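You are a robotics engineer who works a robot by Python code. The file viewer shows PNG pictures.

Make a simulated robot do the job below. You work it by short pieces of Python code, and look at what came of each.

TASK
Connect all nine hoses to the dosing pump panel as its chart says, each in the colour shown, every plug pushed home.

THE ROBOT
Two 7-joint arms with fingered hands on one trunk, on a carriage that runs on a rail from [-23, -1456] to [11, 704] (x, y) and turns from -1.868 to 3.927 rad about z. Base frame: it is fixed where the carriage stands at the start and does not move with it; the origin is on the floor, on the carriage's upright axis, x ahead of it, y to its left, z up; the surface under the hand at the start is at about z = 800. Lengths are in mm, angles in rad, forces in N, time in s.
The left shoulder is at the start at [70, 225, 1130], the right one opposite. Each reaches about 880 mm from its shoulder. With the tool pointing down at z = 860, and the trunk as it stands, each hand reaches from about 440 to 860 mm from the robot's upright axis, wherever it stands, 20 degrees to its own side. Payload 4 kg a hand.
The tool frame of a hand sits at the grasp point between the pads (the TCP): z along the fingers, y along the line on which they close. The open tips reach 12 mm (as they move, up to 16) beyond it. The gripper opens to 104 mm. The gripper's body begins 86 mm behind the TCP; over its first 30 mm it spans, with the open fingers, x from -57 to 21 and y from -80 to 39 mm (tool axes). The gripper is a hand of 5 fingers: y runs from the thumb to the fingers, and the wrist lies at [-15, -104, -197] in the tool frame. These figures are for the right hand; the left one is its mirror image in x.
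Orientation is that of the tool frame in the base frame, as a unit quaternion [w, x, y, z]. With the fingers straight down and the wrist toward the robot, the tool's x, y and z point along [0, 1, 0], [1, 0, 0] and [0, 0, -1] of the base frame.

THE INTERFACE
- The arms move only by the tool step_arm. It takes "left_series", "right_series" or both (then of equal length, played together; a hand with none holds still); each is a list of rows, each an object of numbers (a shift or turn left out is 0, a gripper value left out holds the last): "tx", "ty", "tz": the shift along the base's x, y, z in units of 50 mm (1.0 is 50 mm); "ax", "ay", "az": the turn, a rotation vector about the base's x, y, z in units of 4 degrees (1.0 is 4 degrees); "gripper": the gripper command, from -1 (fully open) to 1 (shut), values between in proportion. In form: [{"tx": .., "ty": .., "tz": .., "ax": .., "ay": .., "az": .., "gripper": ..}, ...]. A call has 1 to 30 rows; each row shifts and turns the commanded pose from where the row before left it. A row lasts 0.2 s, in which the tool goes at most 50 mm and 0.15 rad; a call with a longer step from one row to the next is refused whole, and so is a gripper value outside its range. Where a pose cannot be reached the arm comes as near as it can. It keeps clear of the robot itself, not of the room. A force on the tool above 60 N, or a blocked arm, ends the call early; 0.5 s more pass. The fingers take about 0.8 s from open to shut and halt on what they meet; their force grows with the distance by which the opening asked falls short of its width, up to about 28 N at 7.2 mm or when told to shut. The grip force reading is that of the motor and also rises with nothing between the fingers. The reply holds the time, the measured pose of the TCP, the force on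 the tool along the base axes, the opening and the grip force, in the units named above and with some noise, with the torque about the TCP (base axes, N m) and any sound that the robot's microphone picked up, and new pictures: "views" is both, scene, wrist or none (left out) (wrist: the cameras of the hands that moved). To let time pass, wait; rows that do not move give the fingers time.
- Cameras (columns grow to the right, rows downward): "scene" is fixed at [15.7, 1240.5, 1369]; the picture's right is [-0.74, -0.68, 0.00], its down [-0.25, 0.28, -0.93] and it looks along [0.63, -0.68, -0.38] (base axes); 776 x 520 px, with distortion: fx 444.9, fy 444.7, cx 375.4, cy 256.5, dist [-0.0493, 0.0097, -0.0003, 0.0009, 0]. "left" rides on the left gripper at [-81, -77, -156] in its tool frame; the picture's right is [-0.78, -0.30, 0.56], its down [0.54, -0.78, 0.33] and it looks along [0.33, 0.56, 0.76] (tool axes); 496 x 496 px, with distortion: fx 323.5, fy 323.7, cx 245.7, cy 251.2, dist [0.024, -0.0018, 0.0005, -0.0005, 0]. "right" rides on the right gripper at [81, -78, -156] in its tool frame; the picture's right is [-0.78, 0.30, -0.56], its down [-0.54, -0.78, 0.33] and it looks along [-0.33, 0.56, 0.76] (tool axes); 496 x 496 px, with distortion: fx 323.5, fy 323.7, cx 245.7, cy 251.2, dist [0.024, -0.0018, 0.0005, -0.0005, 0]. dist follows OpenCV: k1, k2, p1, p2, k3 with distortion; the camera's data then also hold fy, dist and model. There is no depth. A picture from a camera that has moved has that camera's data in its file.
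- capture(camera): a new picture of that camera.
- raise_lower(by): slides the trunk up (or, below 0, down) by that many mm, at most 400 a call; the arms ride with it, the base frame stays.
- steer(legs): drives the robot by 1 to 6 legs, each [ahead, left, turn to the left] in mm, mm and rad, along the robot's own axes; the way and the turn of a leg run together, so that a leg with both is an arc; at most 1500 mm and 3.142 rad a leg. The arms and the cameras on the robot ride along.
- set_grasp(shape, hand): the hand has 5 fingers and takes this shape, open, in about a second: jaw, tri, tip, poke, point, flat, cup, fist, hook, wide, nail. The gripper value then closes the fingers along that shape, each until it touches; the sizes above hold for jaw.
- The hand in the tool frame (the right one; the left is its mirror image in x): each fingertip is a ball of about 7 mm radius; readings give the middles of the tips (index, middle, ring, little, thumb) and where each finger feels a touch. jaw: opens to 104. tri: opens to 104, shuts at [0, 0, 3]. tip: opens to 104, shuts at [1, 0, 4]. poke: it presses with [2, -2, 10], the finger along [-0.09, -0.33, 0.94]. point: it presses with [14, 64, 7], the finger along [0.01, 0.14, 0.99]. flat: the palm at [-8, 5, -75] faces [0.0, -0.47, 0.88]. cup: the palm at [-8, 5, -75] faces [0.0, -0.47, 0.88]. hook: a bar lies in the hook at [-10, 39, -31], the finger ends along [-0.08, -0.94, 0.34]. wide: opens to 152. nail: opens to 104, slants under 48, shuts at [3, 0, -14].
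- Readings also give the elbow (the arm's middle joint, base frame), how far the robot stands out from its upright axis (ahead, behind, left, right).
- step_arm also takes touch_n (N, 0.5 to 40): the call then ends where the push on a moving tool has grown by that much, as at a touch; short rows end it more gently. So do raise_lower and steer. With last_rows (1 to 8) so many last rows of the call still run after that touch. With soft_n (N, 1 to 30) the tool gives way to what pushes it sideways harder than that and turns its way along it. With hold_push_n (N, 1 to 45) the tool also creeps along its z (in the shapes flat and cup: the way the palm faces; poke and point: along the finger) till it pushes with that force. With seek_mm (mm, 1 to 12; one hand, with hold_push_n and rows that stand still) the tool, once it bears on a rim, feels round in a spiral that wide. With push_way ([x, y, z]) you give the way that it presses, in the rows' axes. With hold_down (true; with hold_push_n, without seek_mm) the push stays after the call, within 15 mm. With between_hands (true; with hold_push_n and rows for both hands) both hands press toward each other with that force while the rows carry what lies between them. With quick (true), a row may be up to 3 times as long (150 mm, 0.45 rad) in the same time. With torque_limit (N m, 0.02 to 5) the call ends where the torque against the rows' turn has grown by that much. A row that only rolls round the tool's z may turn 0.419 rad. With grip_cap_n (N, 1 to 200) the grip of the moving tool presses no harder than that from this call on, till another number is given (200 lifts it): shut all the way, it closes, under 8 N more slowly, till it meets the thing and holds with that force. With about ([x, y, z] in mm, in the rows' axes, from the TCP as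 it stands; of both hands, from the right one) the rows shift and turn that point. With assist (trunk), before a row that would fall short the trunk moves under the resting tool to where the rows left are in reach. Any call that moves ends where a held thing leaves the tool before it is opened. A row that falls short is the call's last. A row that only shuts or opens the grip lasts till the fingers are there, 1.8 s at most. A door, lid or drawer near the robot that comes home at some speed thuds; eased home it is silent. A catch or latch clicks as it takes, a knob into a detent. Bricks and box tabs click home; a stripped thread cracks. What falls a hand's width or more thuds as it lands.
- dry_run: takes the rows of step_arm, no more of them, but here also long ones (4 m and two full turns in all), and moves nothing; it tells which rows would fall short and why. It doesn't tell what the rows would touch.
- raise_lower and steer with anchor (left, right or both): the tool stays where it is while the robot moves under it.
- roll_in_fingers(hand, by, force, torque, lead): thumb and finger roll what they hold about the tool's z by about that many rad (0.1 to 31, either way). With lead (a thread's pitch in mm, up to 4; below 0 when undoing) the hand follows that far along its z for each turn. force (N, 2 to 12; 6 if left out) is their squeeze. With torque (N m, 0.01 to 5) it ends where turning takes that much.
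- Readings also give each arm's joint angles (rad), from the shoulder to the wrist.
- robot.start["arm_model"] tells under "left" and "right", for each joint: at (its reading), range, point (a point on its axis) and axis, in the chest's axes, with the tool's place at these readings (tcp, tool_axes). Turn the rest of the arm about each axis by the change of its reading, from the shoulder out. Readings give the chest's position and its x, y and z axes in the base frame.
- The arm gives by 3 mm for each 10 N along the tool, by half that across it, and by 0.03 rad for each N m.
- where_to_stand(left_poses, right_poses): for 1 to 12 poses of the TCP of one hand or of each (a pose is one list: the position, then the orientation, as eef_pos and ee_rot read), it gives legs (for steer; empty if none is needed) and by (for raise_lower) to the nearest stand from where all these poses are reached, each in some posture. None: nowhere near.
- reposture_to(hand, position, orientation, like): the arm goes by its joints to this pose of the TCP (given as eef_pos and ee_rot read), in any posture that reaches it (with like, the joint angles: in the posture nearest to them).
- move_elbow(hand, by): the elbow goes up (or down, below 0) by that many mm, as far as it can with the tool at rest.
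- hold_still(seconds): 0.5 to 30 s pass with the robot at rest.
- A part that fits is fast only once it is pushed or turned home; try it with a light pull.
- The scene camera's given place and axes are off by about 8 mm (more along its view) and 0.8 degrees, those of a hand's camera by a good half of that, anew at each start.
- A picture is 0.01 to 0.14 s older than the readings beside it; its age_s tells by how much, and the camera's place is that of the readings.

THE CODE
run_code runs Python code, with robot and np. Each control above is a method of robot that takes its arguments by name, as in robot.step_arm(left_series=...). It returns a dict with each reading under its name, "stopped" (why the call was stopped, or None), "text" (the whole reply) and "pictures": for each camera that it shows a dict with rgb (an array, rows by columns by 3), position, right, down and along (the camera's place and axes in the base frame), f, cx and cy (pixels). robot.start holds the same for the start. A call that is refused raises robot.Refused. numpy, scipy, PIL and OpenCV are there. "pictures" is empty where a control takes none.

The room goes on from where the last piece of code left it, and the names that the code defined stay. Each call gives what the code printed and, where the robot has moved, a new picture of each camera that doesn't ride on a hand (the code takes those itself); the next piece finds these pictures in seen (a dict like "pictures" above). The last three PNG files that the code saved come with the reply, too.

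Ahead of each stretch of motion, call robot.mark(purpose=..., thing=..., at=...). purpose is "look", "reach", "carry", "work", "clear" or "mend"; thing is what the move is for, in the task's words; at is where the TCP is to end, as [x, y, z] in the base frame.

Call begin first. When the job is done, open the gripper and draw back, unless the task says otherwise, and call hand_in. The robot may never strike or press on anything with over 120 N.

Request:
begin()

```text
The code runs in /workdir/runs/start0.
time: 0.0
left_eef_pos: [396.7, 468.5, 1360.8]
left_ee_rot: [-0.001, 0.707, 0.707, -0.001]
left_ft_force: [0.7, -0.2, -0.1]
left_wrist_torque: [-0.01, -0.01, -0.02]
left_gripper_width: 103.5
left_finger_force: 0.2
left_shape: jaw
left_fingertips: [[-5.9, 58.2, 3.1], [11.0, 59.4, 3.2], [28.5, 59.7, 0.0], [42.6, 57.5, -19.1], [-0.3, -59.0, 2.2]]
left_joint angles: [0.145, 2.206, 0.522, 1.314, 2.119, -1.641, 0.082]
left_elbow: [57.3, 493.0, 1341.4]
right_eef_pos: [569.4, 32.1, 1280.3]
right_ee_rot: [0.0, 0.707, 0.707, 0.0]
right_ft_force: [-0.7, 0.7, 0.5]
right_wrist_torque: [-0.01, -0.01, 0.01]
right_gripper_width: 103.7
right_finger_force: 0.1
right_shape: jaw
right_fingertips: [[5.6, 58.5, 2.9], [-10.7, 58.9, 4.4], [-28.1, 59.2, 0.1], [-43.0, 56.4, -19.2], [-0.2, -59.2, 1.8]]
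right_joint angles: [2.213, 0.11, -1.431, 1.129, -1.634, 1.695, -2.128]
right_elbow: [341.1, -241.6, 1336.1]
trunk travel left (down, up): [-625.0, 315.0]
robot x, y, heading: [1.2, 1.9, -0.002]
stands out: [646.0, 228.0, 926.0, 1678.0]
chest position: [0.6, 1.4, 1129.6]
chest axes: [[1.0, 0.0, 0.0], [0.0, 1.0, 0.0], [0.0, 0.0, 1.0]]
at 0 s; pictures: scene
```

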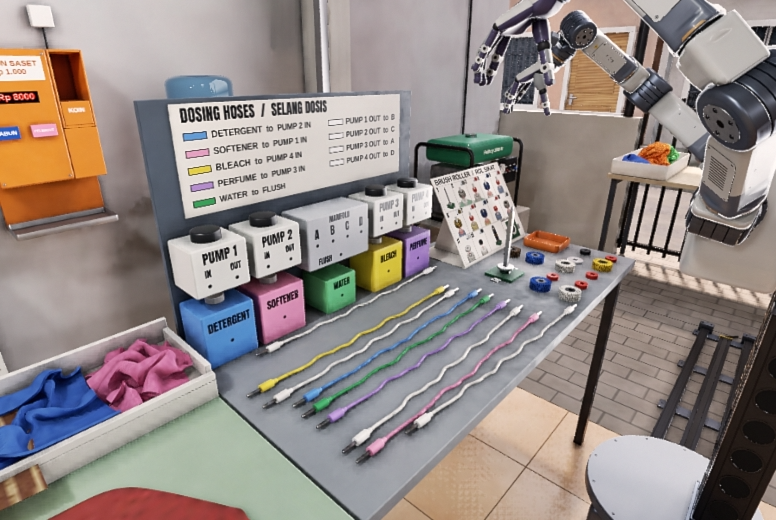

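```python
from PIL import Image
import cv2, json
print(robot.start.keys())
print(json.dumps(robot.start['arm_model'],default=str))
P={}
for c in ['scene','left','right']:
    r=robot.capture(camera=c)
    p=r['pictures'][c]; P[c]=p
    print(c,{k:v for k,v in p.items() if k!='rgb'})
Image.fromarray(P['scene']['rgb']).resize((1552,1040),Image.LANCZOS).save('s.png')
Image.fromarray(P['left']['rgb']).resize((992,992),Image.LANCZOS).save('l.png')
Image.fromarray(P['right']['rgb']).resize((992,992),Image.LANCZOS).save('r.png')
```

```text
dict_keys(['stopped', 'text', 'time', 'left_eef_pos', 'left_ee_rot', 'left_ft_force', 'left_wrist_torque', 'left_gripper_width', 'left_finger_force', 'left_shape', 'left_fingertips', 'left_joint angles', 'left_elbow', 'right_eef_pos', 'right_ee_rot', 'right_ft_force', 'right_wrist_torque', 'right_gripper_width', 'right_finger_force', 'right_shape', 'right_fingertips', 'right_joint angles', 'right_elbow', 'trunk travel left (down, up)', 'robot x, y, heading', 'stands out', 'chest position', 'chest axes', 'pictures', 'arm_model'])
{"left": {"at": [0.14399, 2.20592, 0.52255, 1.31441, 2.11883, -1.64078, 0.08168], "range": [[-1.15192, 2.96706], [-0.40143, 2.56563], [-2.56563, 2.56563], [0.03491, 2.51327], [-2.86234, 2.86234], [-2.00713, 2.00713], [-3.00197, 3.00197]], "point": [[70.0, 155.0, 0.0], [70.0, 225.0, 0.0], [61.3, 307.1, 59.9], [57.0, 492.8, 210.1], [128.3, 501.4, 285.7], [292.0, 483.5, 428.0], [325.1, 483.5, 384.1]], "axis": [[0.0, -1.0, 0.0], [0.9896, 0.0, 0.1436], [0.0852, -0.805, -0.5872], [0.594, 0.5142, -0.6187], [-0.7522, 0.0822, -0.6538], [-0.0659, -0.9966, -0.0495], [-0.6015, 0.0001, 0.7989]], "slides": [false, false, false, false, false, false, false], "tcp": [396.3, 468.5, 230.7], "tool_axes": [[0.0007, 1.0, 0.0004], [1.0, -0.0007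, -0.0004], [-0.0004, 0.0004, -1.0]]}, "right": {"at": [2.21238, 0.10996, -1.43117, 1.12888, -1.6338, 1.69419, -2.12703], "range": [[-1.15192, 2.96706], [-0.40143, 2.56563], [-2.56563, 2.56563], [0.03491, 2.51327], [-2.86234, 2.86234], [-2.00713, 2.00713], [-3.00197, 3.00197]], "point": [[70.0, -155.0, 0.0], [70.0, -225.0, 0.0], [151.2, -236.2, 60.7], [340.8, -242.6, 205.8], [390.4, -166.7, 257.4], [465.2, 16.7, 347.5], [498.3, 16.7, 303.6]], "axis": [[0.0, -1.0, 0.0], [0.5985, 0.0, -0.8011], [0.7963, -0.1097, 0.5949], [-0.6049, -0.1383, 0.7842], [0.344, 0.8428, 0.414], [-0.6786, 0.5278, -0.5108], [0.6017, 0.0007, -0.7987]], "slides": [false, false, false, false, false, false, false], "tcp": [569.6, 31.8, 150.3], "tool_axes": [[-0.0006, 1.0, 0.0004], [1.0, 0.0006, -0.0001], [-0.0001, 0.0004, -1.0]]}}
scene {'position': array([  15.7, 1240.5, 1369. ]), 'right': array([-0.7377, -0.6751,  0.    ]), 'down': array([-0.2541,  0.2776, -0.9265]), 'along': array([ 0.6255, -0.6835, -0.3763]), 'f': 444.9, 'cx': 375.4, 'cy': 256.5, 'fy': 444.7, 'dist': array([-0.0493,  0.0097, -0.0003,  0.0009,  0.    ]), 'model': 'radial', 'age_s': 0.03}
left {'position': array([ 318.3,  385. , 1515.3]), 'right': array([-0.2986, -0.7753, -0.5566]), 'down': array([-0.7761,  0.5366, -0.3312]), 'along': array([ 0.5555,  0.3332, -0.7619]), 'f': 323.5, 'cx': 245.7, 'cy': 251.2, 'fy': 323.7, 'dist': array([ 0.024 , -0.0018,  0.0005, -0.0005,  0.    ]), 'model': 'radial', 'age_s': 0.03}
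right {'position': array([ 493.2,  112. , 1436.6]), 'right': array([ 0.2965, -0.7752,  0.5578]), 'down': array([-0.7763, -0.5359, -0.332 ]), 'along': array([ 0.5563, -0.3346, -0.7607]), 'f': 323.5, 'cx': 245.7, 'cy': 251.2, 'fy': 323.7, 'dist': array([ 0.024 , -0.0018,  0.0005, -0.0005,  0.    ]), 'model': 'radial', 'age_s': 0.046}
at 0 s; pictures: s.png, l.png, r.png
```

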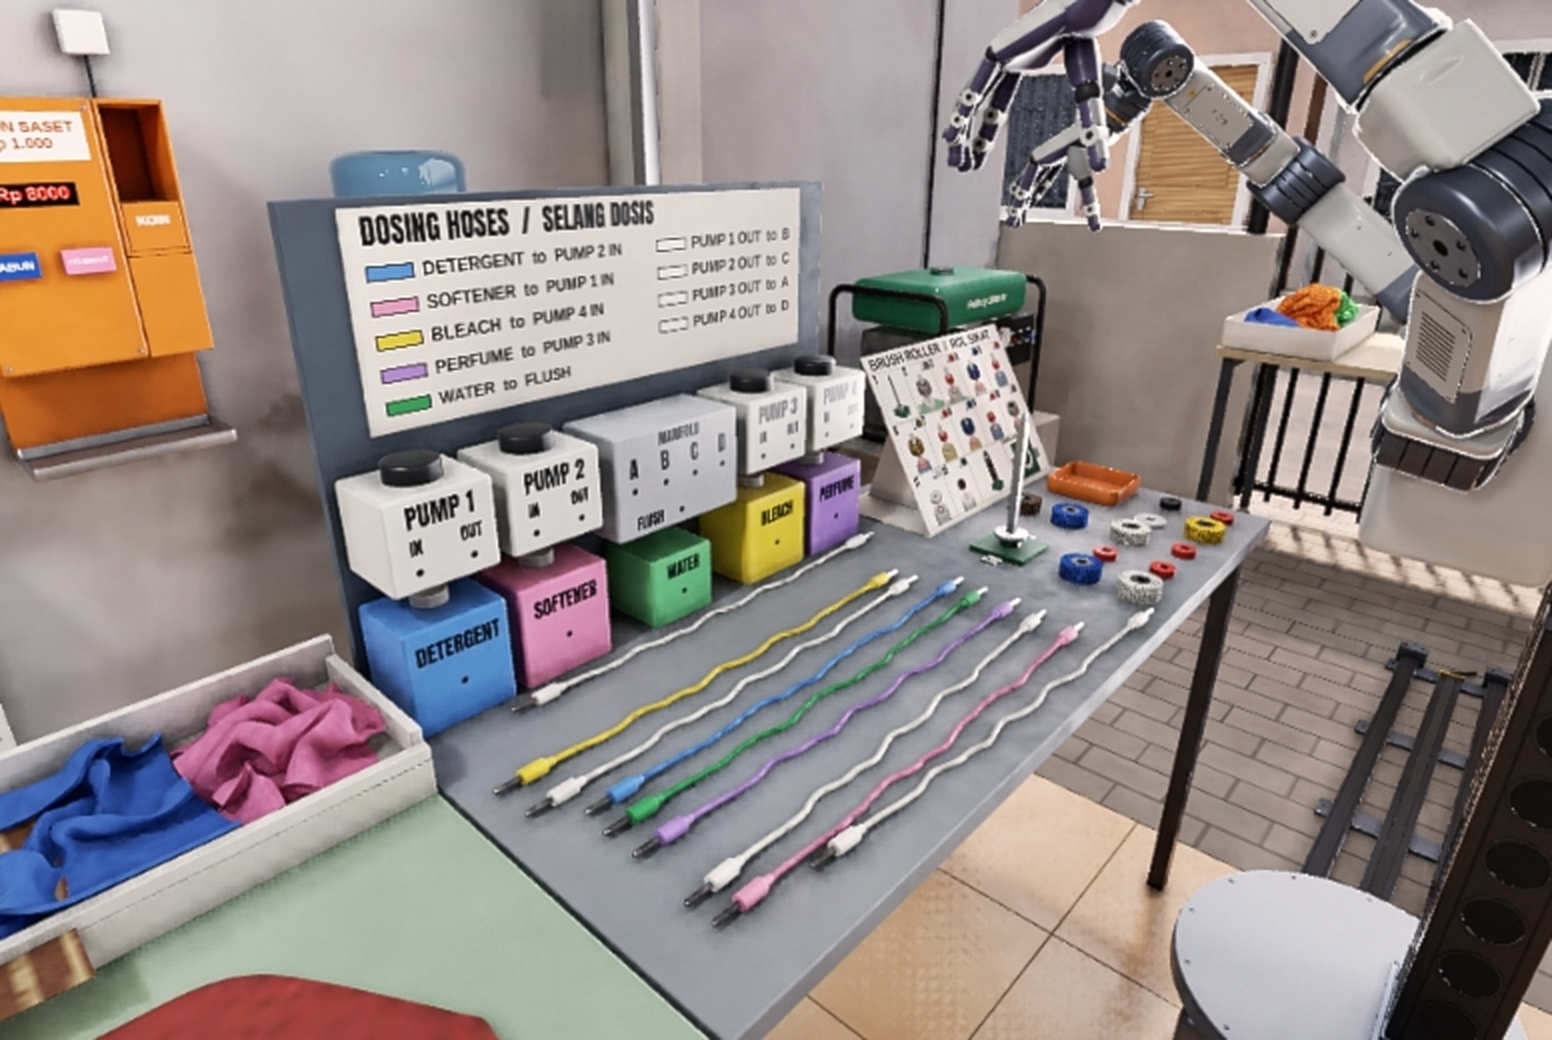

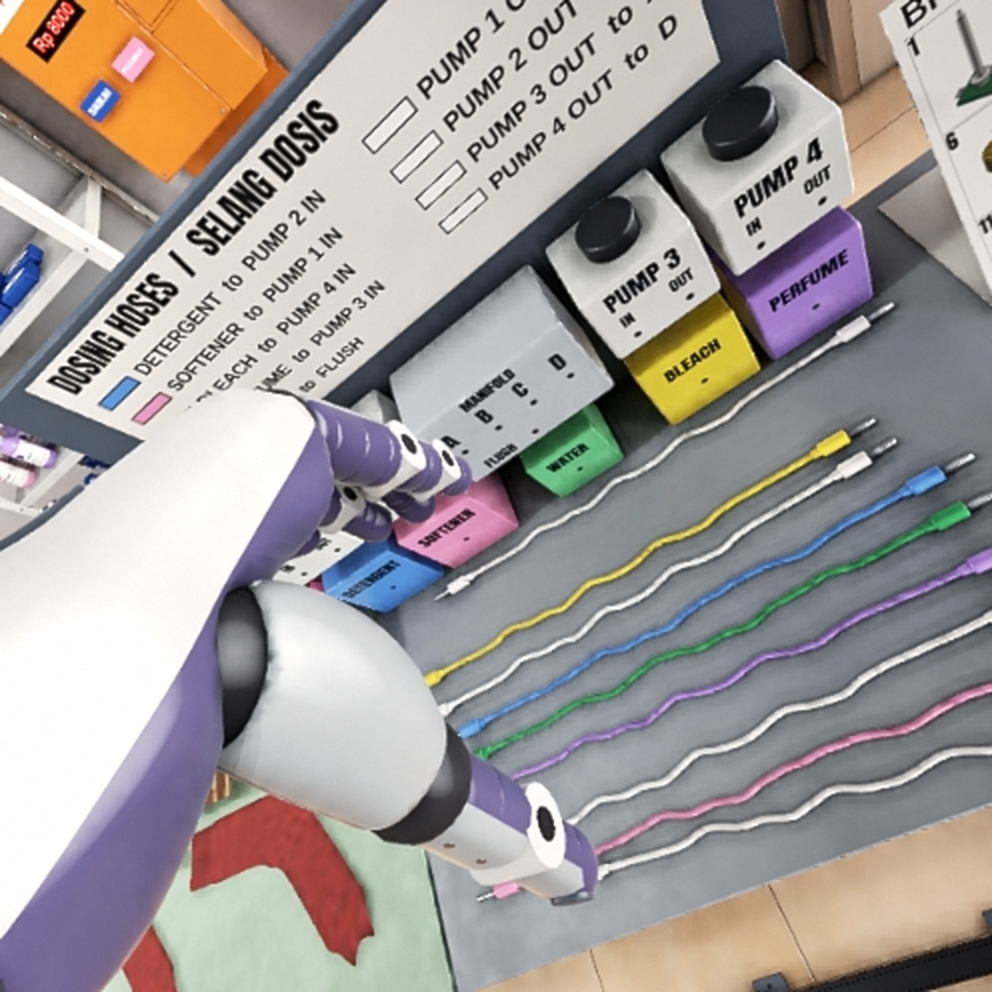

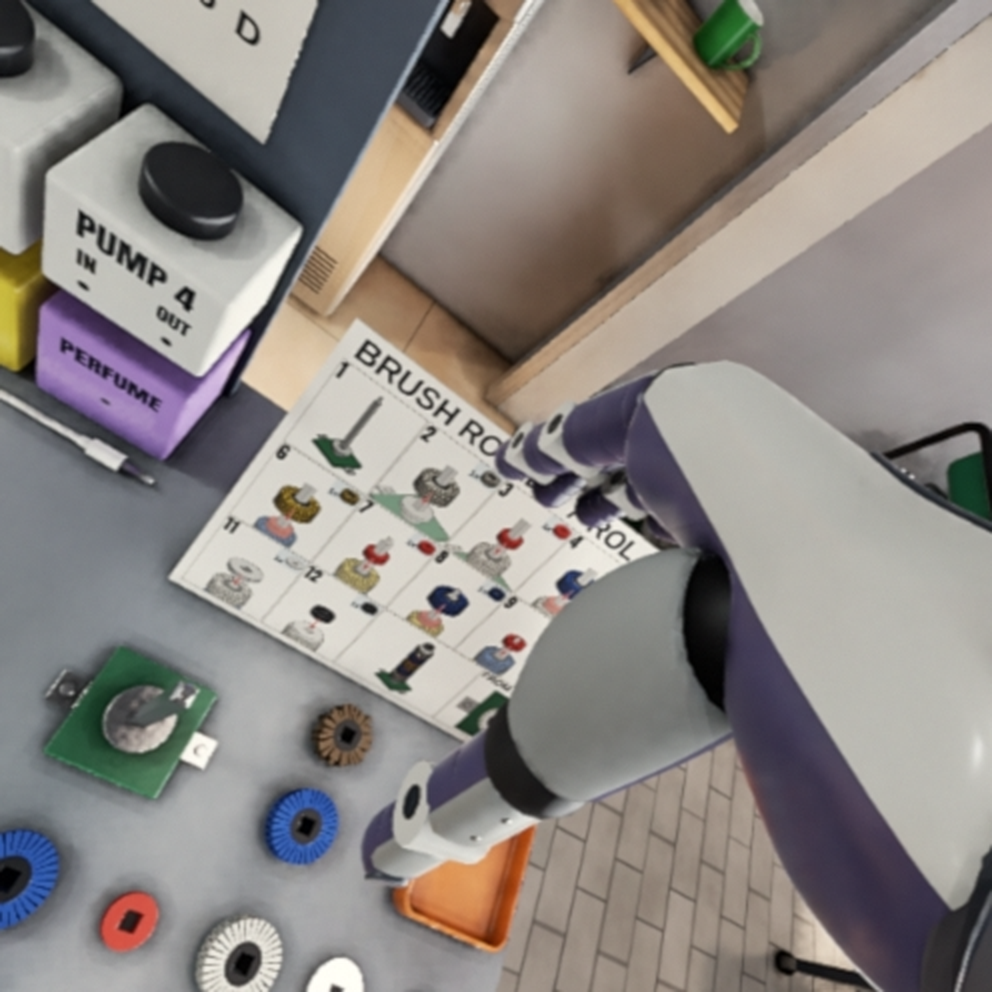

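```python
from scipy.spatial.transform import Rotation as Rot
np.set_printoptions(precision=2,suppress=True,linewidth=150)
def cap(c,n=6):
    ims=[];ps=[]
    for i in range(n):
        r=robot.capture(camera=c); p=r['pictures'][c]; ims.append(p['rgb'].astype(np.float32)); ps.append(p)
    q=dict(ps[-1]); q['rgb']=np.clip(np.mean(ims,0),0,255).astype(np.uint8); q['f32']=np.mean(ims,0)
    for k in ['position','right','down','along']:
        q[k]=np.mean([p[k] for p in ps],0)
    q['r']=r
    return q
def Kof(p): return np.array([[p['f'],0,p['cx']],[0,p['fy'],p['cy']],[0,0,1.]])
def Rof(p):
    M=np.array([p['right'],p['down'],p['along']]); u,s,vt=np.linalg.svd(M); return u@vt
def ray(p,uv):
    n=cv2.undistortPoints(np.array(uv,float).reshape(-1,1,2),Kof(p),np.array(p['dist'])).reshape(2)
    d=Rof(p).T@np.array([n[0],n[1],1]); return d/np.linalg.norm(d)
def proj(p,X):
    X=np.array(X,float).reshape(-1,3)
    Xc=(X-p['position'])@Rof(p).T
    uv,_=cv2.projectPoints(Xc,np.zeros(3),np.zeros(3),Kof(p),np.array(p['dist']))
    return uv.reshape(-1,2).squeeze()
def onplane(p,uv,val,ax=2):
    d=ray(p,uv); t=(val-p['position'][ax])/d[ax]; return p['position']+t*d
def tri(obs):
    A=np.zeros((3,3));b=np.zeros(3)
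    for p,uv in obs:
        d=ray(p,uv);M=np.eye(3)-np.outer(d,d);A+=M;b+=M@p['position']
    X=np.linalg.solve(A,b)
    res=[np.linalg.norm(np.cross(X-p['position'],ray(p,uv))) for p,uv in obs]
    return X,np.array(res)
from PIL import ImageDraw
def crop(p,box,s,name,grid=20,pts=None):
    im=Image.fromarray(p['rgb']).crop(box).resize((int((box[2]-box[0])*s),int((box[3]-box[1])*s)),Image.BICUBIC)
    d=ImageDraw.Draw(im)
    if grid:
        for x in range((box[0]//grid+1)*grid,box[2],grid):
            X=(x-box[0]+.5)*s; d.line([X,0,X,8],fill=(255,0,0)); d.text((X+2,8),str(x),fill=(255,0,0))
        for y in range((box[1]//grid+1)*grid,box[3],grid):
            Y=(y-box[1]+.5)*s; d.line([0,Y,8,Y],fill=(255,0,0)); d.text((10,Y-5),str(y),fill=(255,0,0))
    if pts is not None:
        for u,v in np.array(pts).reshape(-1,2):
            X=(u-box[0]+.5)*s;Y=(v-box[1]+.5)*s
            d.line([X-5,Y,X+5,Y],fill=(255,0,0));d.line([X,Y-5,X,Y+5],fill=(255,0,0))
    if name: im.save(name)
    return im
S0=cap('scene',10);L0=cap('left',10);R0=cap('right',10)
crop(S0,(160,80,440,230),5,'a.png')
crop(S0,(160,170,450,380),5,'b.png')
crop(L0,(190,20,496,320),4,'c.png')
```

```text
at 0 s; pictures: a.png, b.png, c.png
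```

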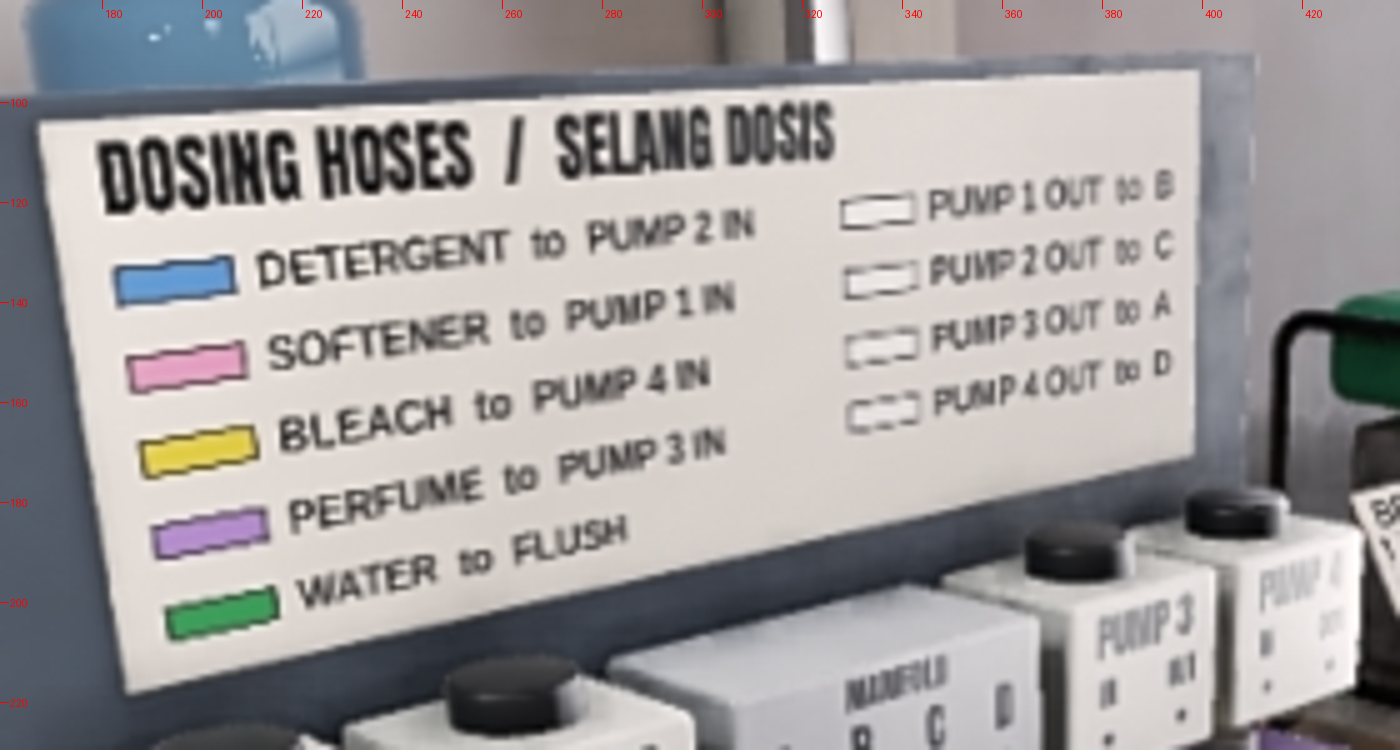

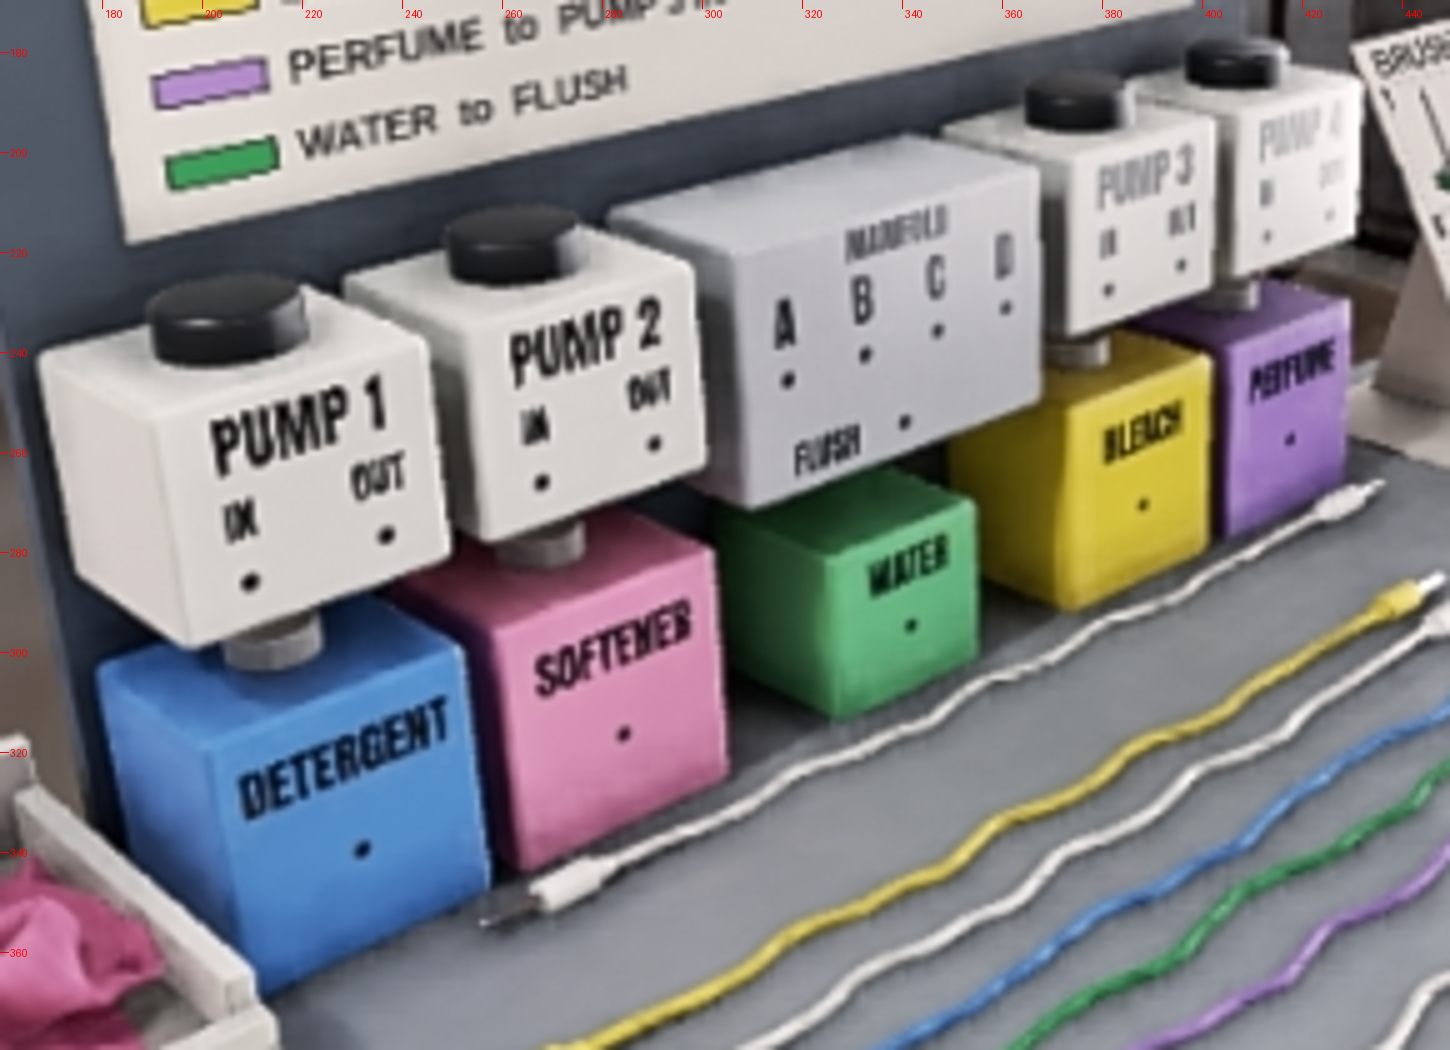

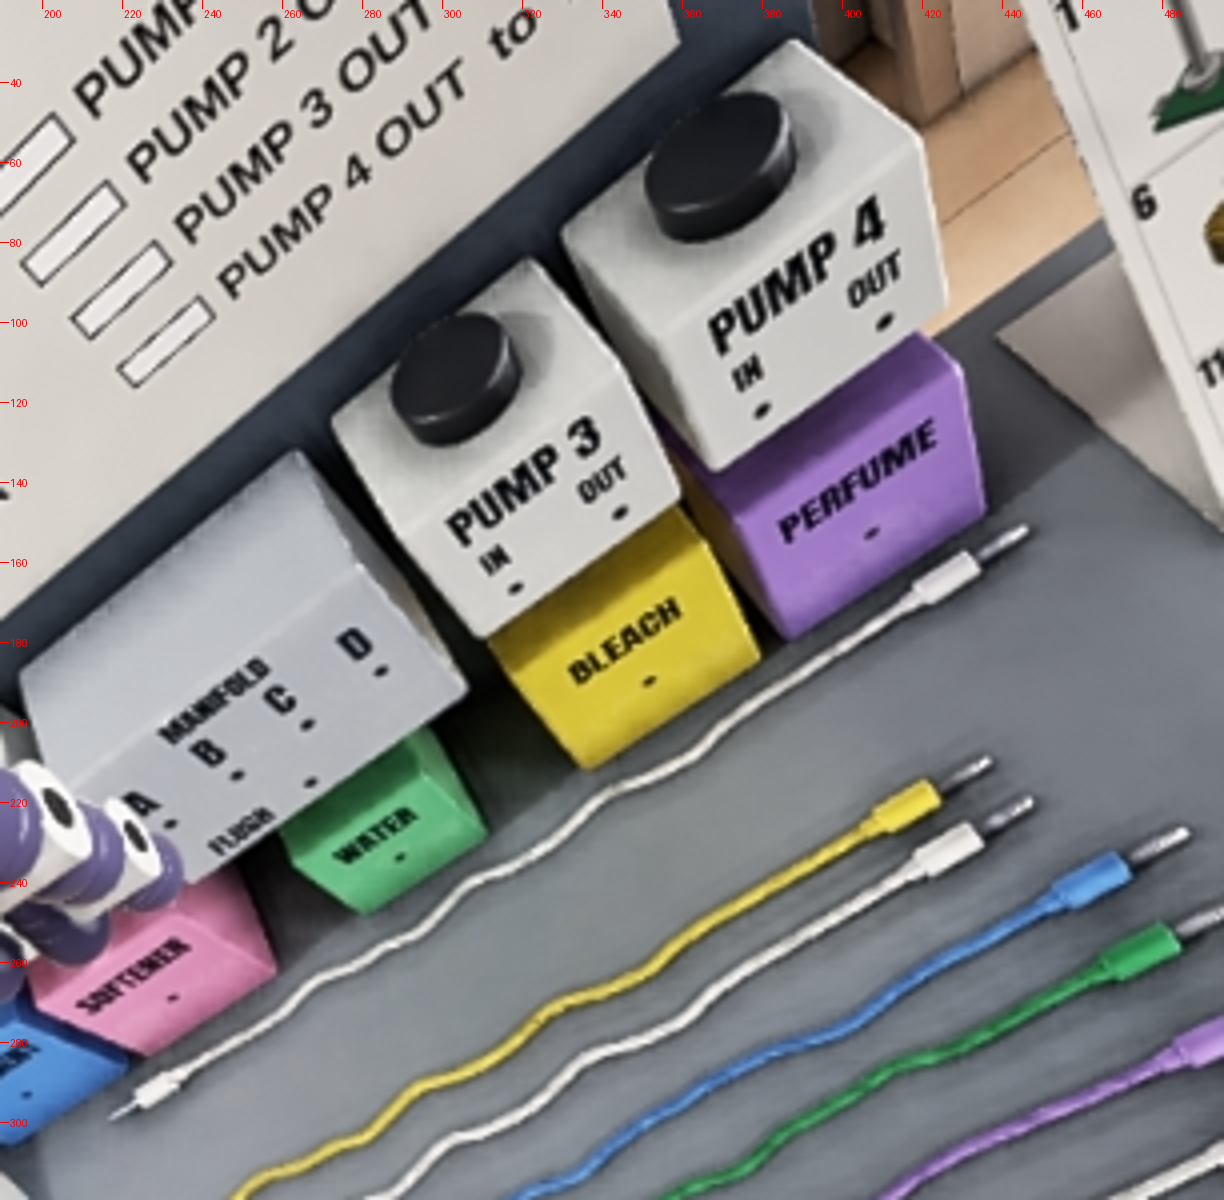

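```python
def blob(p,uv,r=3,dark=True):
    g=p['f32'].mean(2) if 'f32' in p else p['rgb'].astype(float).mean(2)
    u,v=uv
    for it in range(3):
        u0,v0=int(round(u)),int(round(v))
        W=g[v0-r:v0+r+1,u0-r:u0+r+1]
        bg=np.median(np.r_[W[0],W[-1],W[:,0],W[:,-1]])
        w=np.clip((bg-W) if dark else (W-bg),0,None); w=np.clip(w-0.2*w.max(),0,None)
        yy,xx=np.mgrid[-r:r+1,-r:r+1]
        u=u0+(w*xx).sum()/w.sum(); v=v0+(w*yy).sum()/w.sum()
    return np.array([u,v])
sb={'P1I':(250,581),'P1O':(386,535),'P2I':(542,482),'P2O':(654,443),'A':(788,379),'B':(865,354),'C':(937,330),'D':(1006,308),'FL':(905,422),'P3I':(1108,289),'P3O':(1181,265),'P4I':(1267,237),'P4O':(1329,215),'DET':(362,849),'SOF':(624,734),'WAT':(911,625),'BLE':(1143,504),'PER':(1290,439)}
lb={'A':(170,823),'B':(237,774),'C':(307,723),'D':(380,670),'FL':(310,782),'P3I':(516,588),'P3O':(620,512),'P4I':(762,410),'P4O':(884,321),'DET':(26,1094),'SOF':(173,997),'WAT':(401,856),'BLE':(650,681),'PER':(871,533)}
sb={k:blob(S0,(160+u/5-.5,170+v/5-.5)) for k,(u,v) in sb.items()}
lb={k:blob(L0,(190+u/4-.5,20+v/4-.5)) for k,(u,v) in lb.items()}
rb={'P4I':(83,286),'P4O':(166,341),'PER':(106,401)}
rb={k:blob(R0,(u/2-.5,v/2-.5),4) for k,(u,v) in rb.items()}
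for k in lb:
    print(k,sb[k],lb[k],*tri([(S0,sb[k]),(L0,lb[k])]))
for k in rb: print(k,*tri([(R0,rb[k]),(L0,lb[k])]),*tri([(R0,rb[k]),(S0,sb[k])]))
crop(S0,(235,325,465,475),6,'a.png')
crop(S0,(400,255,600,335),7,'b.png')
crop(L0,(180,260,380,480),5,'c.png')
```

```text
A [317.17 245.55] [232.1  225.47] [ 770.66  617.08 1003.06] [0.43 0.43]
B [332.58 240.53] [248.86 213.4 ] [ 769.76  569.49 1003.02] [0.56 0.56]
C [347.08 235.74] [266.37 200.72] [ 768.88  521.95 1003.12] [0.68 0.68]
D [360.67 231.18] [284.84 187.34] [ 768.32  474.31 1003.11] [0.63 0.63]
FL [340.48 253.97] [267.27 215.31] [769.08 545.88 961.51] [0.66 0.66]
P3I [381.27 227.59] [318.46 166.63] [767.02 397.2  994.18] [0.8 0.8]
P3O [395.74 222.59] [344.59 147.77] [766.15 338.21 994.4 ] [0.74 0.74]
P4I [412.97 216.84] [380.09 122.21] [764.21 264.19 994.85] [1.11 1.11]
P4O [425.41 212.62] [410.71 100.01] [763.65 205.26 994.74] [1.15 1.15]
DET [232.05 339.48] [196.18 293.29] [773.14 859.17 859.67] [0.79 0.79]
SOF [284.3  316.34] [232.76 269.05] [771.29 725.08 859.71] [0.72 0.72]
WAT [341.73 294.68] [289.7  233.99] [769.05 546.36 849.18] [0.89 0.89]
BLE [388.21 270.53] [351.96 189.82] [766.47 367.96 859.64] [1.22 1.22]
PER [417.6 257.4] [407.43 152.9 ] [764.06 235.47 860.59] [1.53 1.53]
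P4I [779.52 261.24 980.19] [1.08 1.08] [770.82 256.7  992.4 ] [2. 2.]
P4O [778.83 200.43 979.84] [0.8 0.8] [769.91 197.53 992.25] [1.84 1.84]
PER [780.16 231.38 840.36] [0.49 0.49] [770.66 227.39 856.64] [2.08 2.08]
at 0 s; pictures: a.png, b.png, c.png
```

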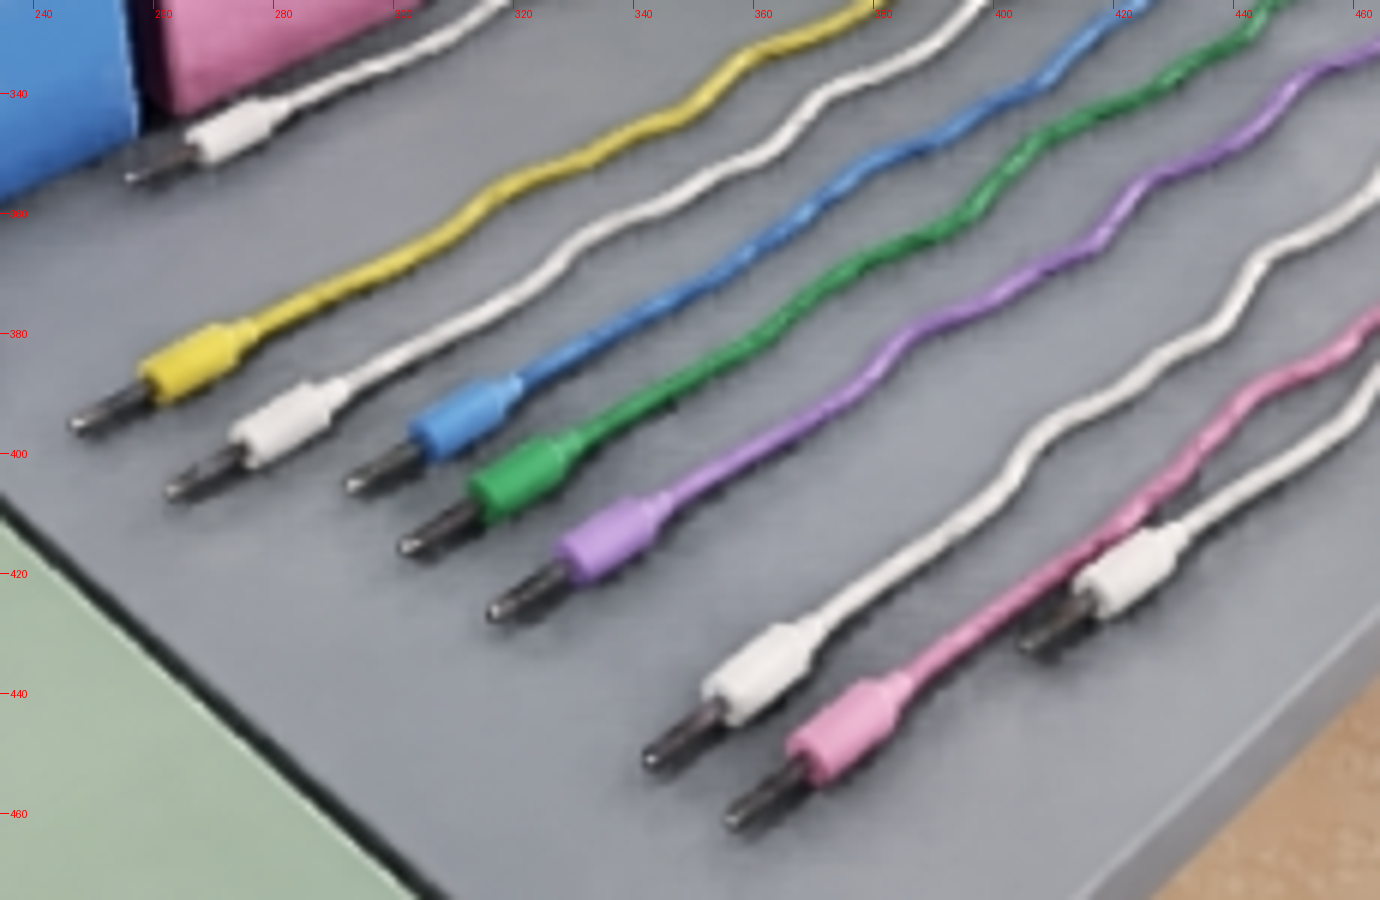

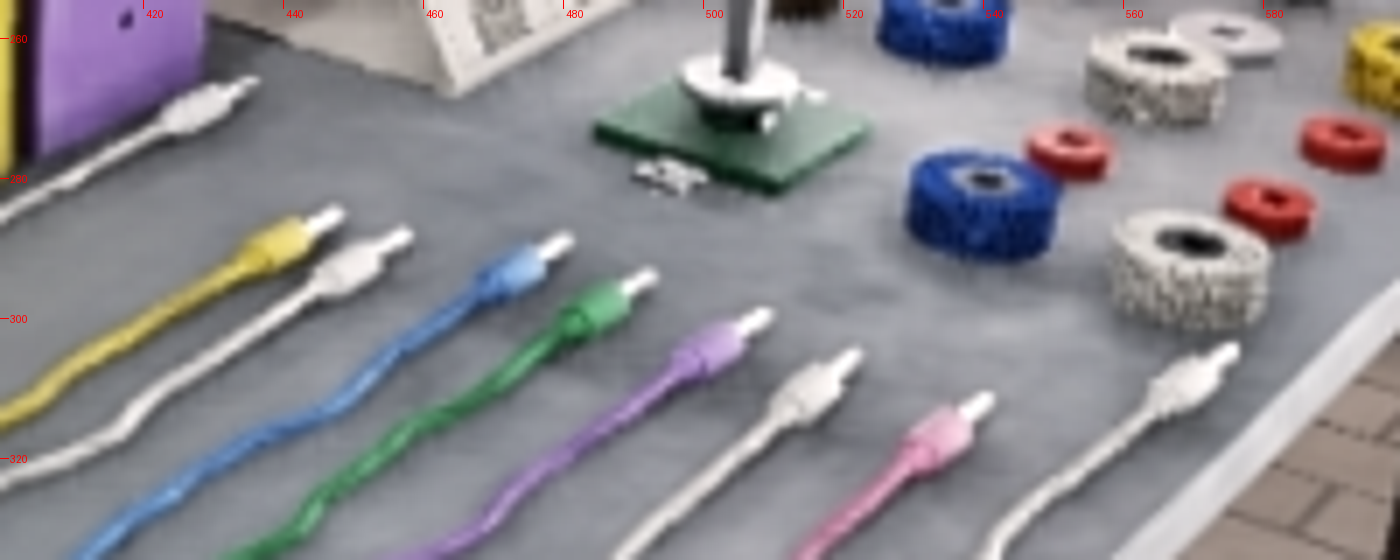

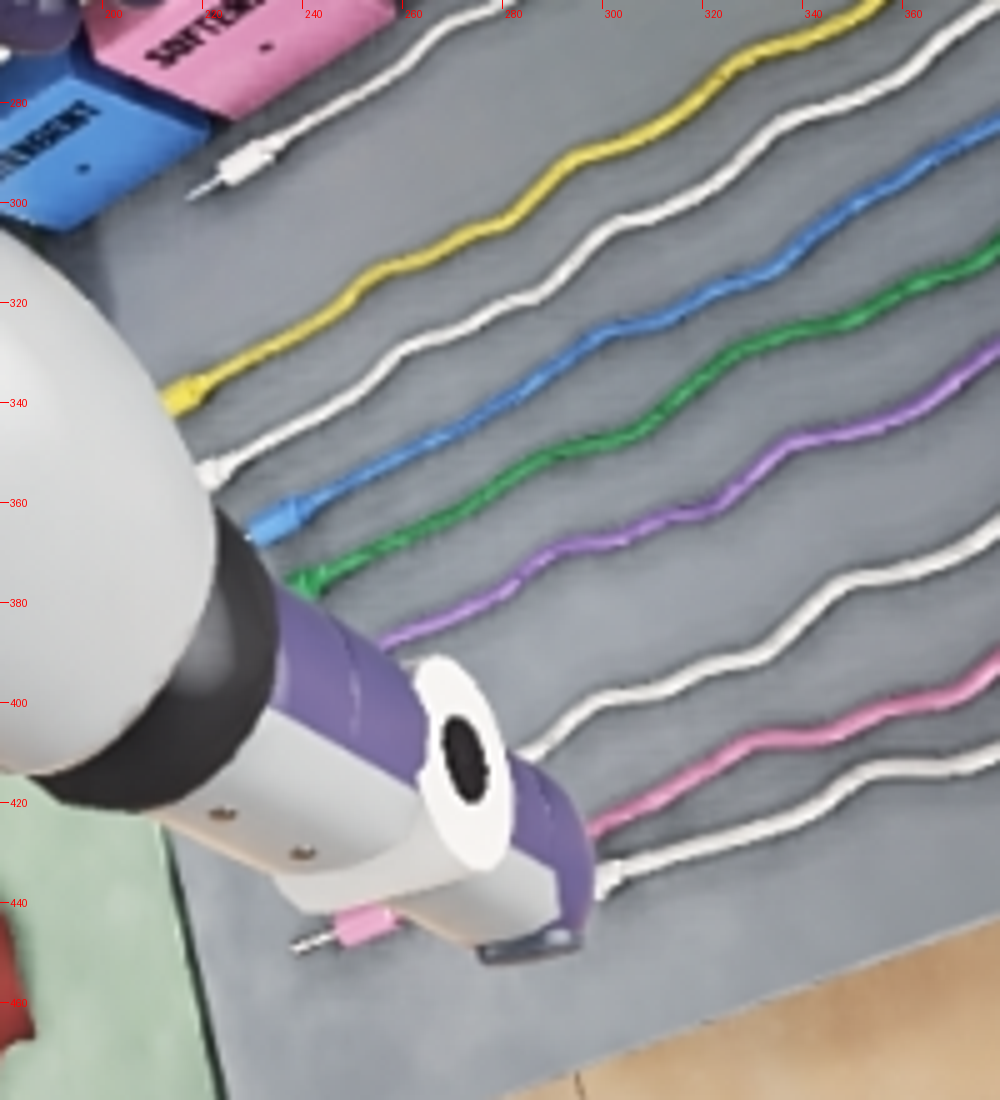

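```python
names=['W1','YEL','W2','BLU','GRN','PUR','W3','PNK','W4']
# left ends: tip, body front, body rear (crop a)
le={'W1':[(126,181),(196,152),(268,116)],'YEL':[(72,429),(152,386),(232,342)],'W2':[(167,496),(243,447),(322,401)],'BLU':[(347,488),(420,443),(497,397)],'GRN':[(400,551),(480,502),(555,455)],'PUR':[(489,617),(568,564),(645,518)],'W3':[(645,766),(718,706),(800,644)],'PNK':[(727,826),(802,762),(884,700)],'W4':[(1020,648),(1092,597),(1166,545)]}
re={'W1':[(258,80),(222,98),(172,120)],'YEL':[(343,210),(302,230),(255,256)],'W2':[(412,232),(372,254),(325,280)],'BLU':[(572,237),(535,260),(492,284)],'GRN':[(656,272),(617,295),(575,319)],'PUR':[(772,312),(735,338),(690,362)],'W3':[(861,351),(830,378),(790,407)],'PNK':[(993,395),(958,423),(922,450)],'W4':[(1238,346),(1205,372),(1165,398)]}
lre={'W1':[(1028,528),(975,562),(920,594)],'YEL':[(992,760),(935,792),(877,820)],'W2':[(1033,800),(977,832),(920,861)],'BLU':[(1189,831),(1125,864),(1062,895)]}
for k in lre:
    for j in range(3):
        s=(400+re[k][j][0]/7-.5,255+re[k][j][1]/7-.5); l=(190+lre[k][j][0]/4-.5,20+lre[k][j][1]/4-.5)
        print(k,j,*tri([(S0,s),(L0,l)]))
print(tri([(S0,(235+727/6-.5,325+826/6-.5)),(L0,(180+292/5-.5,260+949/5-.5))]))
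print(tri([(S0,(235+126/6-.5,325+181/6-.5)),(L0,(180+188/5-.5,260+198/5-.5))]))
for k in names:
    a=[onplane(S0,(235+u/6-.5,325+v/6-.5),808) for u,v in le[k]]
    b=[onplane(S0,(400+u/7-.5,255+v/7-.5),808) for u,v in re[k]]
    print(k,[x[:2] for x in a],[x[:2] for x in b])
def rect(p,z,xr,yr,s):
    ys=np.arange(yr[1],yr[0],-1/s); xs=np.arange(xr[1],xr[0],-1/s)
    Y,X=np.meshgrid(ys,xs); Pn=np.stack([X,Y,np.full_like(X,z)],-1).reshape(-1,3)
    uv=projfast(p,Pn).reshape(X.shape+(2,)).astype(np.float32)
    im=Image.fromarray(cv2.remap(p['rgb'],uv[...,0],uv[...,1],cv2.INTER_CUBIC)); d=ImageDraw.Draw(im)
    for y in range(int(np.ceil(yr[0]/50))*50,yr[1],50):
        u=(yr[1]-y)*s; d.line([u,0,u,10],fill=(255,0,0)); d.text((u+2,10),str(y),fill=(255,0,0))
    for x in range(int(np.ceil(xr[0]/50))*50,xr[1],50):
        v=(xr[1]-x)*s; d.line([0,v,10,v],fill=(255,0,0)); d.text((12,v-5),str(x),fill=(255,0,0))
    return im
def projfast(p,X):
    Xc=(X-p['position'])@Rof(p).T; z=np.maximum(Xc[:,2],1e-3); x=Xc[:,0]/z;y=Xc[:,1]/z; x=np.clip(x,-1.6,1.6);y=np.clip(y,-1.6,1.6);r2=x*x+y*y
    k1,k2,p1,p2,k3=p['dist']; f=1+k1*r2+k2*r2*r2
    xd=x*f+2*p1*x*y+p2*(r2+2*x*x); yd=y*f+p1*(r2+2*y*y)+2*p2*x*y
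    return np.stack([p['f']*xd+p['cx'],p['fy']*yd+p['cy']],-1)
rect(S0,808,(280,900),(-50,1100),1.3).save('a.png')
rect(L0,808,(280,900),(-50,1100),1.3).save('b.png')
```

```text
W1 0 [738.26 171.44 819.77] [2.01 2.01]
W1 1 [737.66 200.   820.58] [2.28 2.28]
W1 2 [742.36 228.89 817.64] [1.42 1.42]
YEL 0 [635.31 256.95 818.94] [1.59 1.59]
YEL 1 [635.22 286.61 820.7 ] [1.67 1.67]
YEL 2 [638.19 315.78 819.27] [2.42 2.42]
W2 0 [604.76 254.95 818.77] [2.64 2.64]
W2 1 [604.84 283.37 819.28] [2.38 2.38]
W2 2 [607.43 311.91 817.59] [2.22 2.22]
BLU 0 [554.25 215.94 818.75] [2.31 2.31]
BLU 1 [554.56 244.41 819.04] [2.53 2.53]
BLU 2 [556.3  273.05 818.6 ] [2.26 2.26]
(array([385.42, 883.09, 815.91]), array([0.76, 0.76]))
(array([745.4 , 825.  , 817.54]), array([0.73, 0.73]))
W1 [array([756.89, 817.91]), array([753.77, 789.6 ]), array([753.86, 756.97])] [array([750.94, 149.38]), array([751.02, 177.12]), array([753.05, 211.81])]
YEL [array([653.01, 907.2 ]), array([652.33, 877.63]), array([652.02, 846.44])] [array([645.61, 237.77]), array([647.42, 264.92]), array([647.82, 297.43])]
W2 [array([604.8 , 904.48]), array([606.32, 875.08]), array([606.  , 844.48])] [array([613.05, 236.14]), array([613.98, 264.18]), array([614.95, 296.2 ])]
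BLU [array([567.35, 864.49]), array([567.13, 835.92]), array([566.31, 804.85])] [array([562.11, 196.08]), array([562.45, 224.61]), array([564.07, 254.63])]
GRN [array([533.78, 870.85]), array([532.62, 840.71]), array([531.83, 810.82])] [array([521.05, 201.43]), array([522.58, 229.78]), array([524.51, 258.8 ])]
PUR [array([493.66, 870.55]), array([493.05, 840.47]), array([490.6, 811.4])] [array([470.48, 202.02]), array([471.01, 231.38]), array([474.52, 260.38])]
W3 [array([420.44, 878.36]), array([421.16, 849.81]), array([420.53, 817.42])] [array([430.33, 208.74]), array([429.48, 236.52]), array([430.42, 266.99])]
PNK [array([389.86, 877.87]), array([390.3 , 848.68]), array([388.81, 817.1 ])] [array([378.45, 208.07]), array([379.26, 236.84]), array([380.61, 264.21])]
W4 [array([373.37, 776.38]), array([370.62, 746.58]), array([367.51, 714.58])] [array([324.18, 107.82]), array([326.02, 137.2 ]), array([329.75, 167.39])]
at 0 s; pictures: a.png, b.png
```

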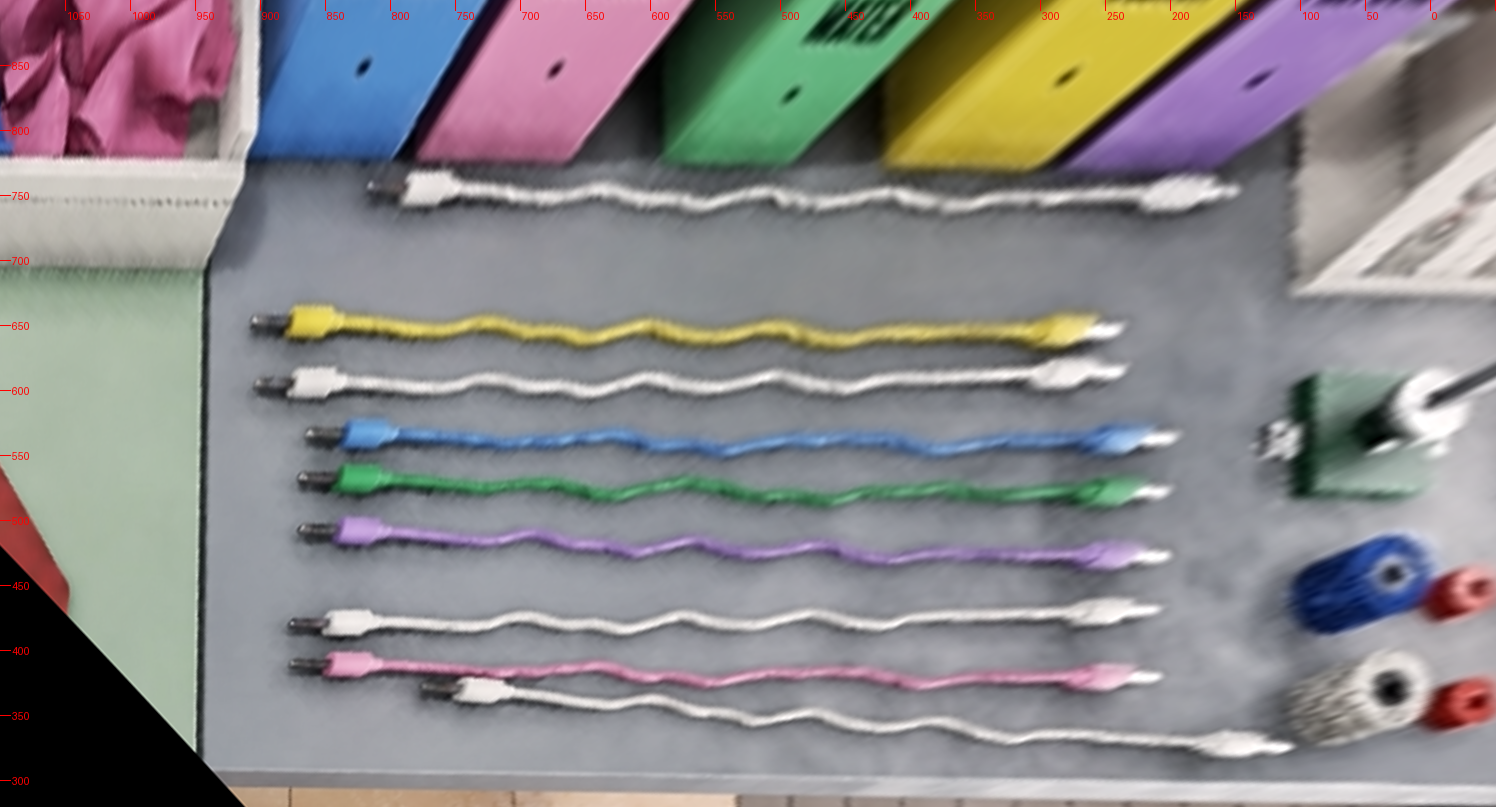

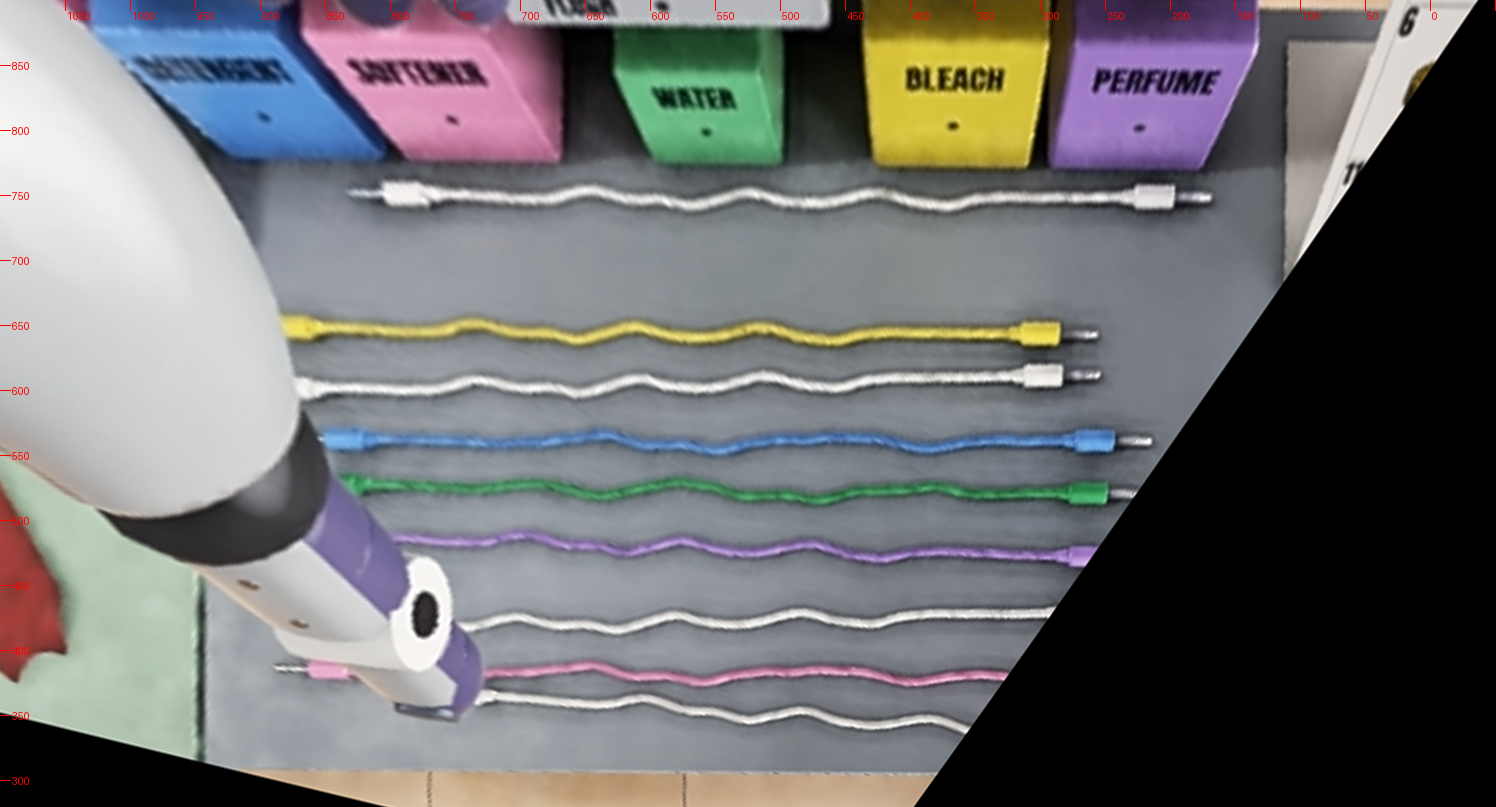

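```python
import time
robot.mark(purpose="reach",thing="hose plug",at=[650,860,810])
r=robot.set_grasp(shape='tip',hand='left'); r=robot.set_grasp(shape='tip',hand='right')
print(r['text'])
S1=cap('scene',10);L1=cap('left',4)
a=crop(S0,(455,0,615,125),5,None);b=crop(S1,(455,0,615,125),5,None)
im=Image.new('RGB',(1600,625));im.paste(a,(0,0));im.paste(b,(800,0));im.save('a.png')
crop(L1,(0,0,496,496),2,'b.png',50)
```

```text
time: 1.8
left_eef_pos: [396.6, 468.5, 1360.8]
left_ee_rot: [-0.001, 0.707, 0.707, -0.001]
left_ft_force: [-0.2, 0.2, 0.1]
left_wrist_torque: [-0.01, 0.0, 0.06]
left_gripper_width: 104.0
left_finger_force: 0.1
left_shape: tip
left_fingertips: [[-1.3, 58.5, 2.0], [8.7, -3.1, -46.9], [25.5, -6.4, -55.0], [35.7, -8.4, -61.7], [-0.1, -60.2, 1.9]]
left_joint angles: [0.145, 2.206, 0.522, 1.314, 2.119, -1.641, 0.082]
left_elbow: [57.3, 493.0, 1341.4]
right_eef_pos: [569.3, 32.1, 1280.4]
right_ee_rot: [0.0, 0.707, 0.707, 0.0]
right_ft_force: [-0.2, -0.1, 0.2]
right_wrist_torque: [-0.03, 0.02, 0.0]
right_gripper_width: 103.0
right_finger_force: 0.0
right_shape: tip
right_fingertips: [[1.0, 57.5, 3.0], [-9.6, -2.6, -43.8], [-24.7, -8.0, -50.0], [-37.6, -9.3, -56.2], [-0.2, -59.2, 1.8]]
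right_joint angles: [2.213, 0.11, -1.431, 1.129, -1.634, 1.695, -2.128]
right_elbow: [341.1, -241.6, 1336.1]
trunk travel left (down, up): [-625.0, 315.0]
robot x, y, heading: [1.2, 1.9, -0.002]
stands out: [637.0, 228.0, 926.0, 1678.0]
chest position: [0.6, 1.4, 1129.6]
chest axes: [[1.0, 0.0, 0.0], [0.0, 1.0, 0.0], [0.0, 0.0, 1.0]]
at 2 s; pictures: scene, a.png, b.png
```

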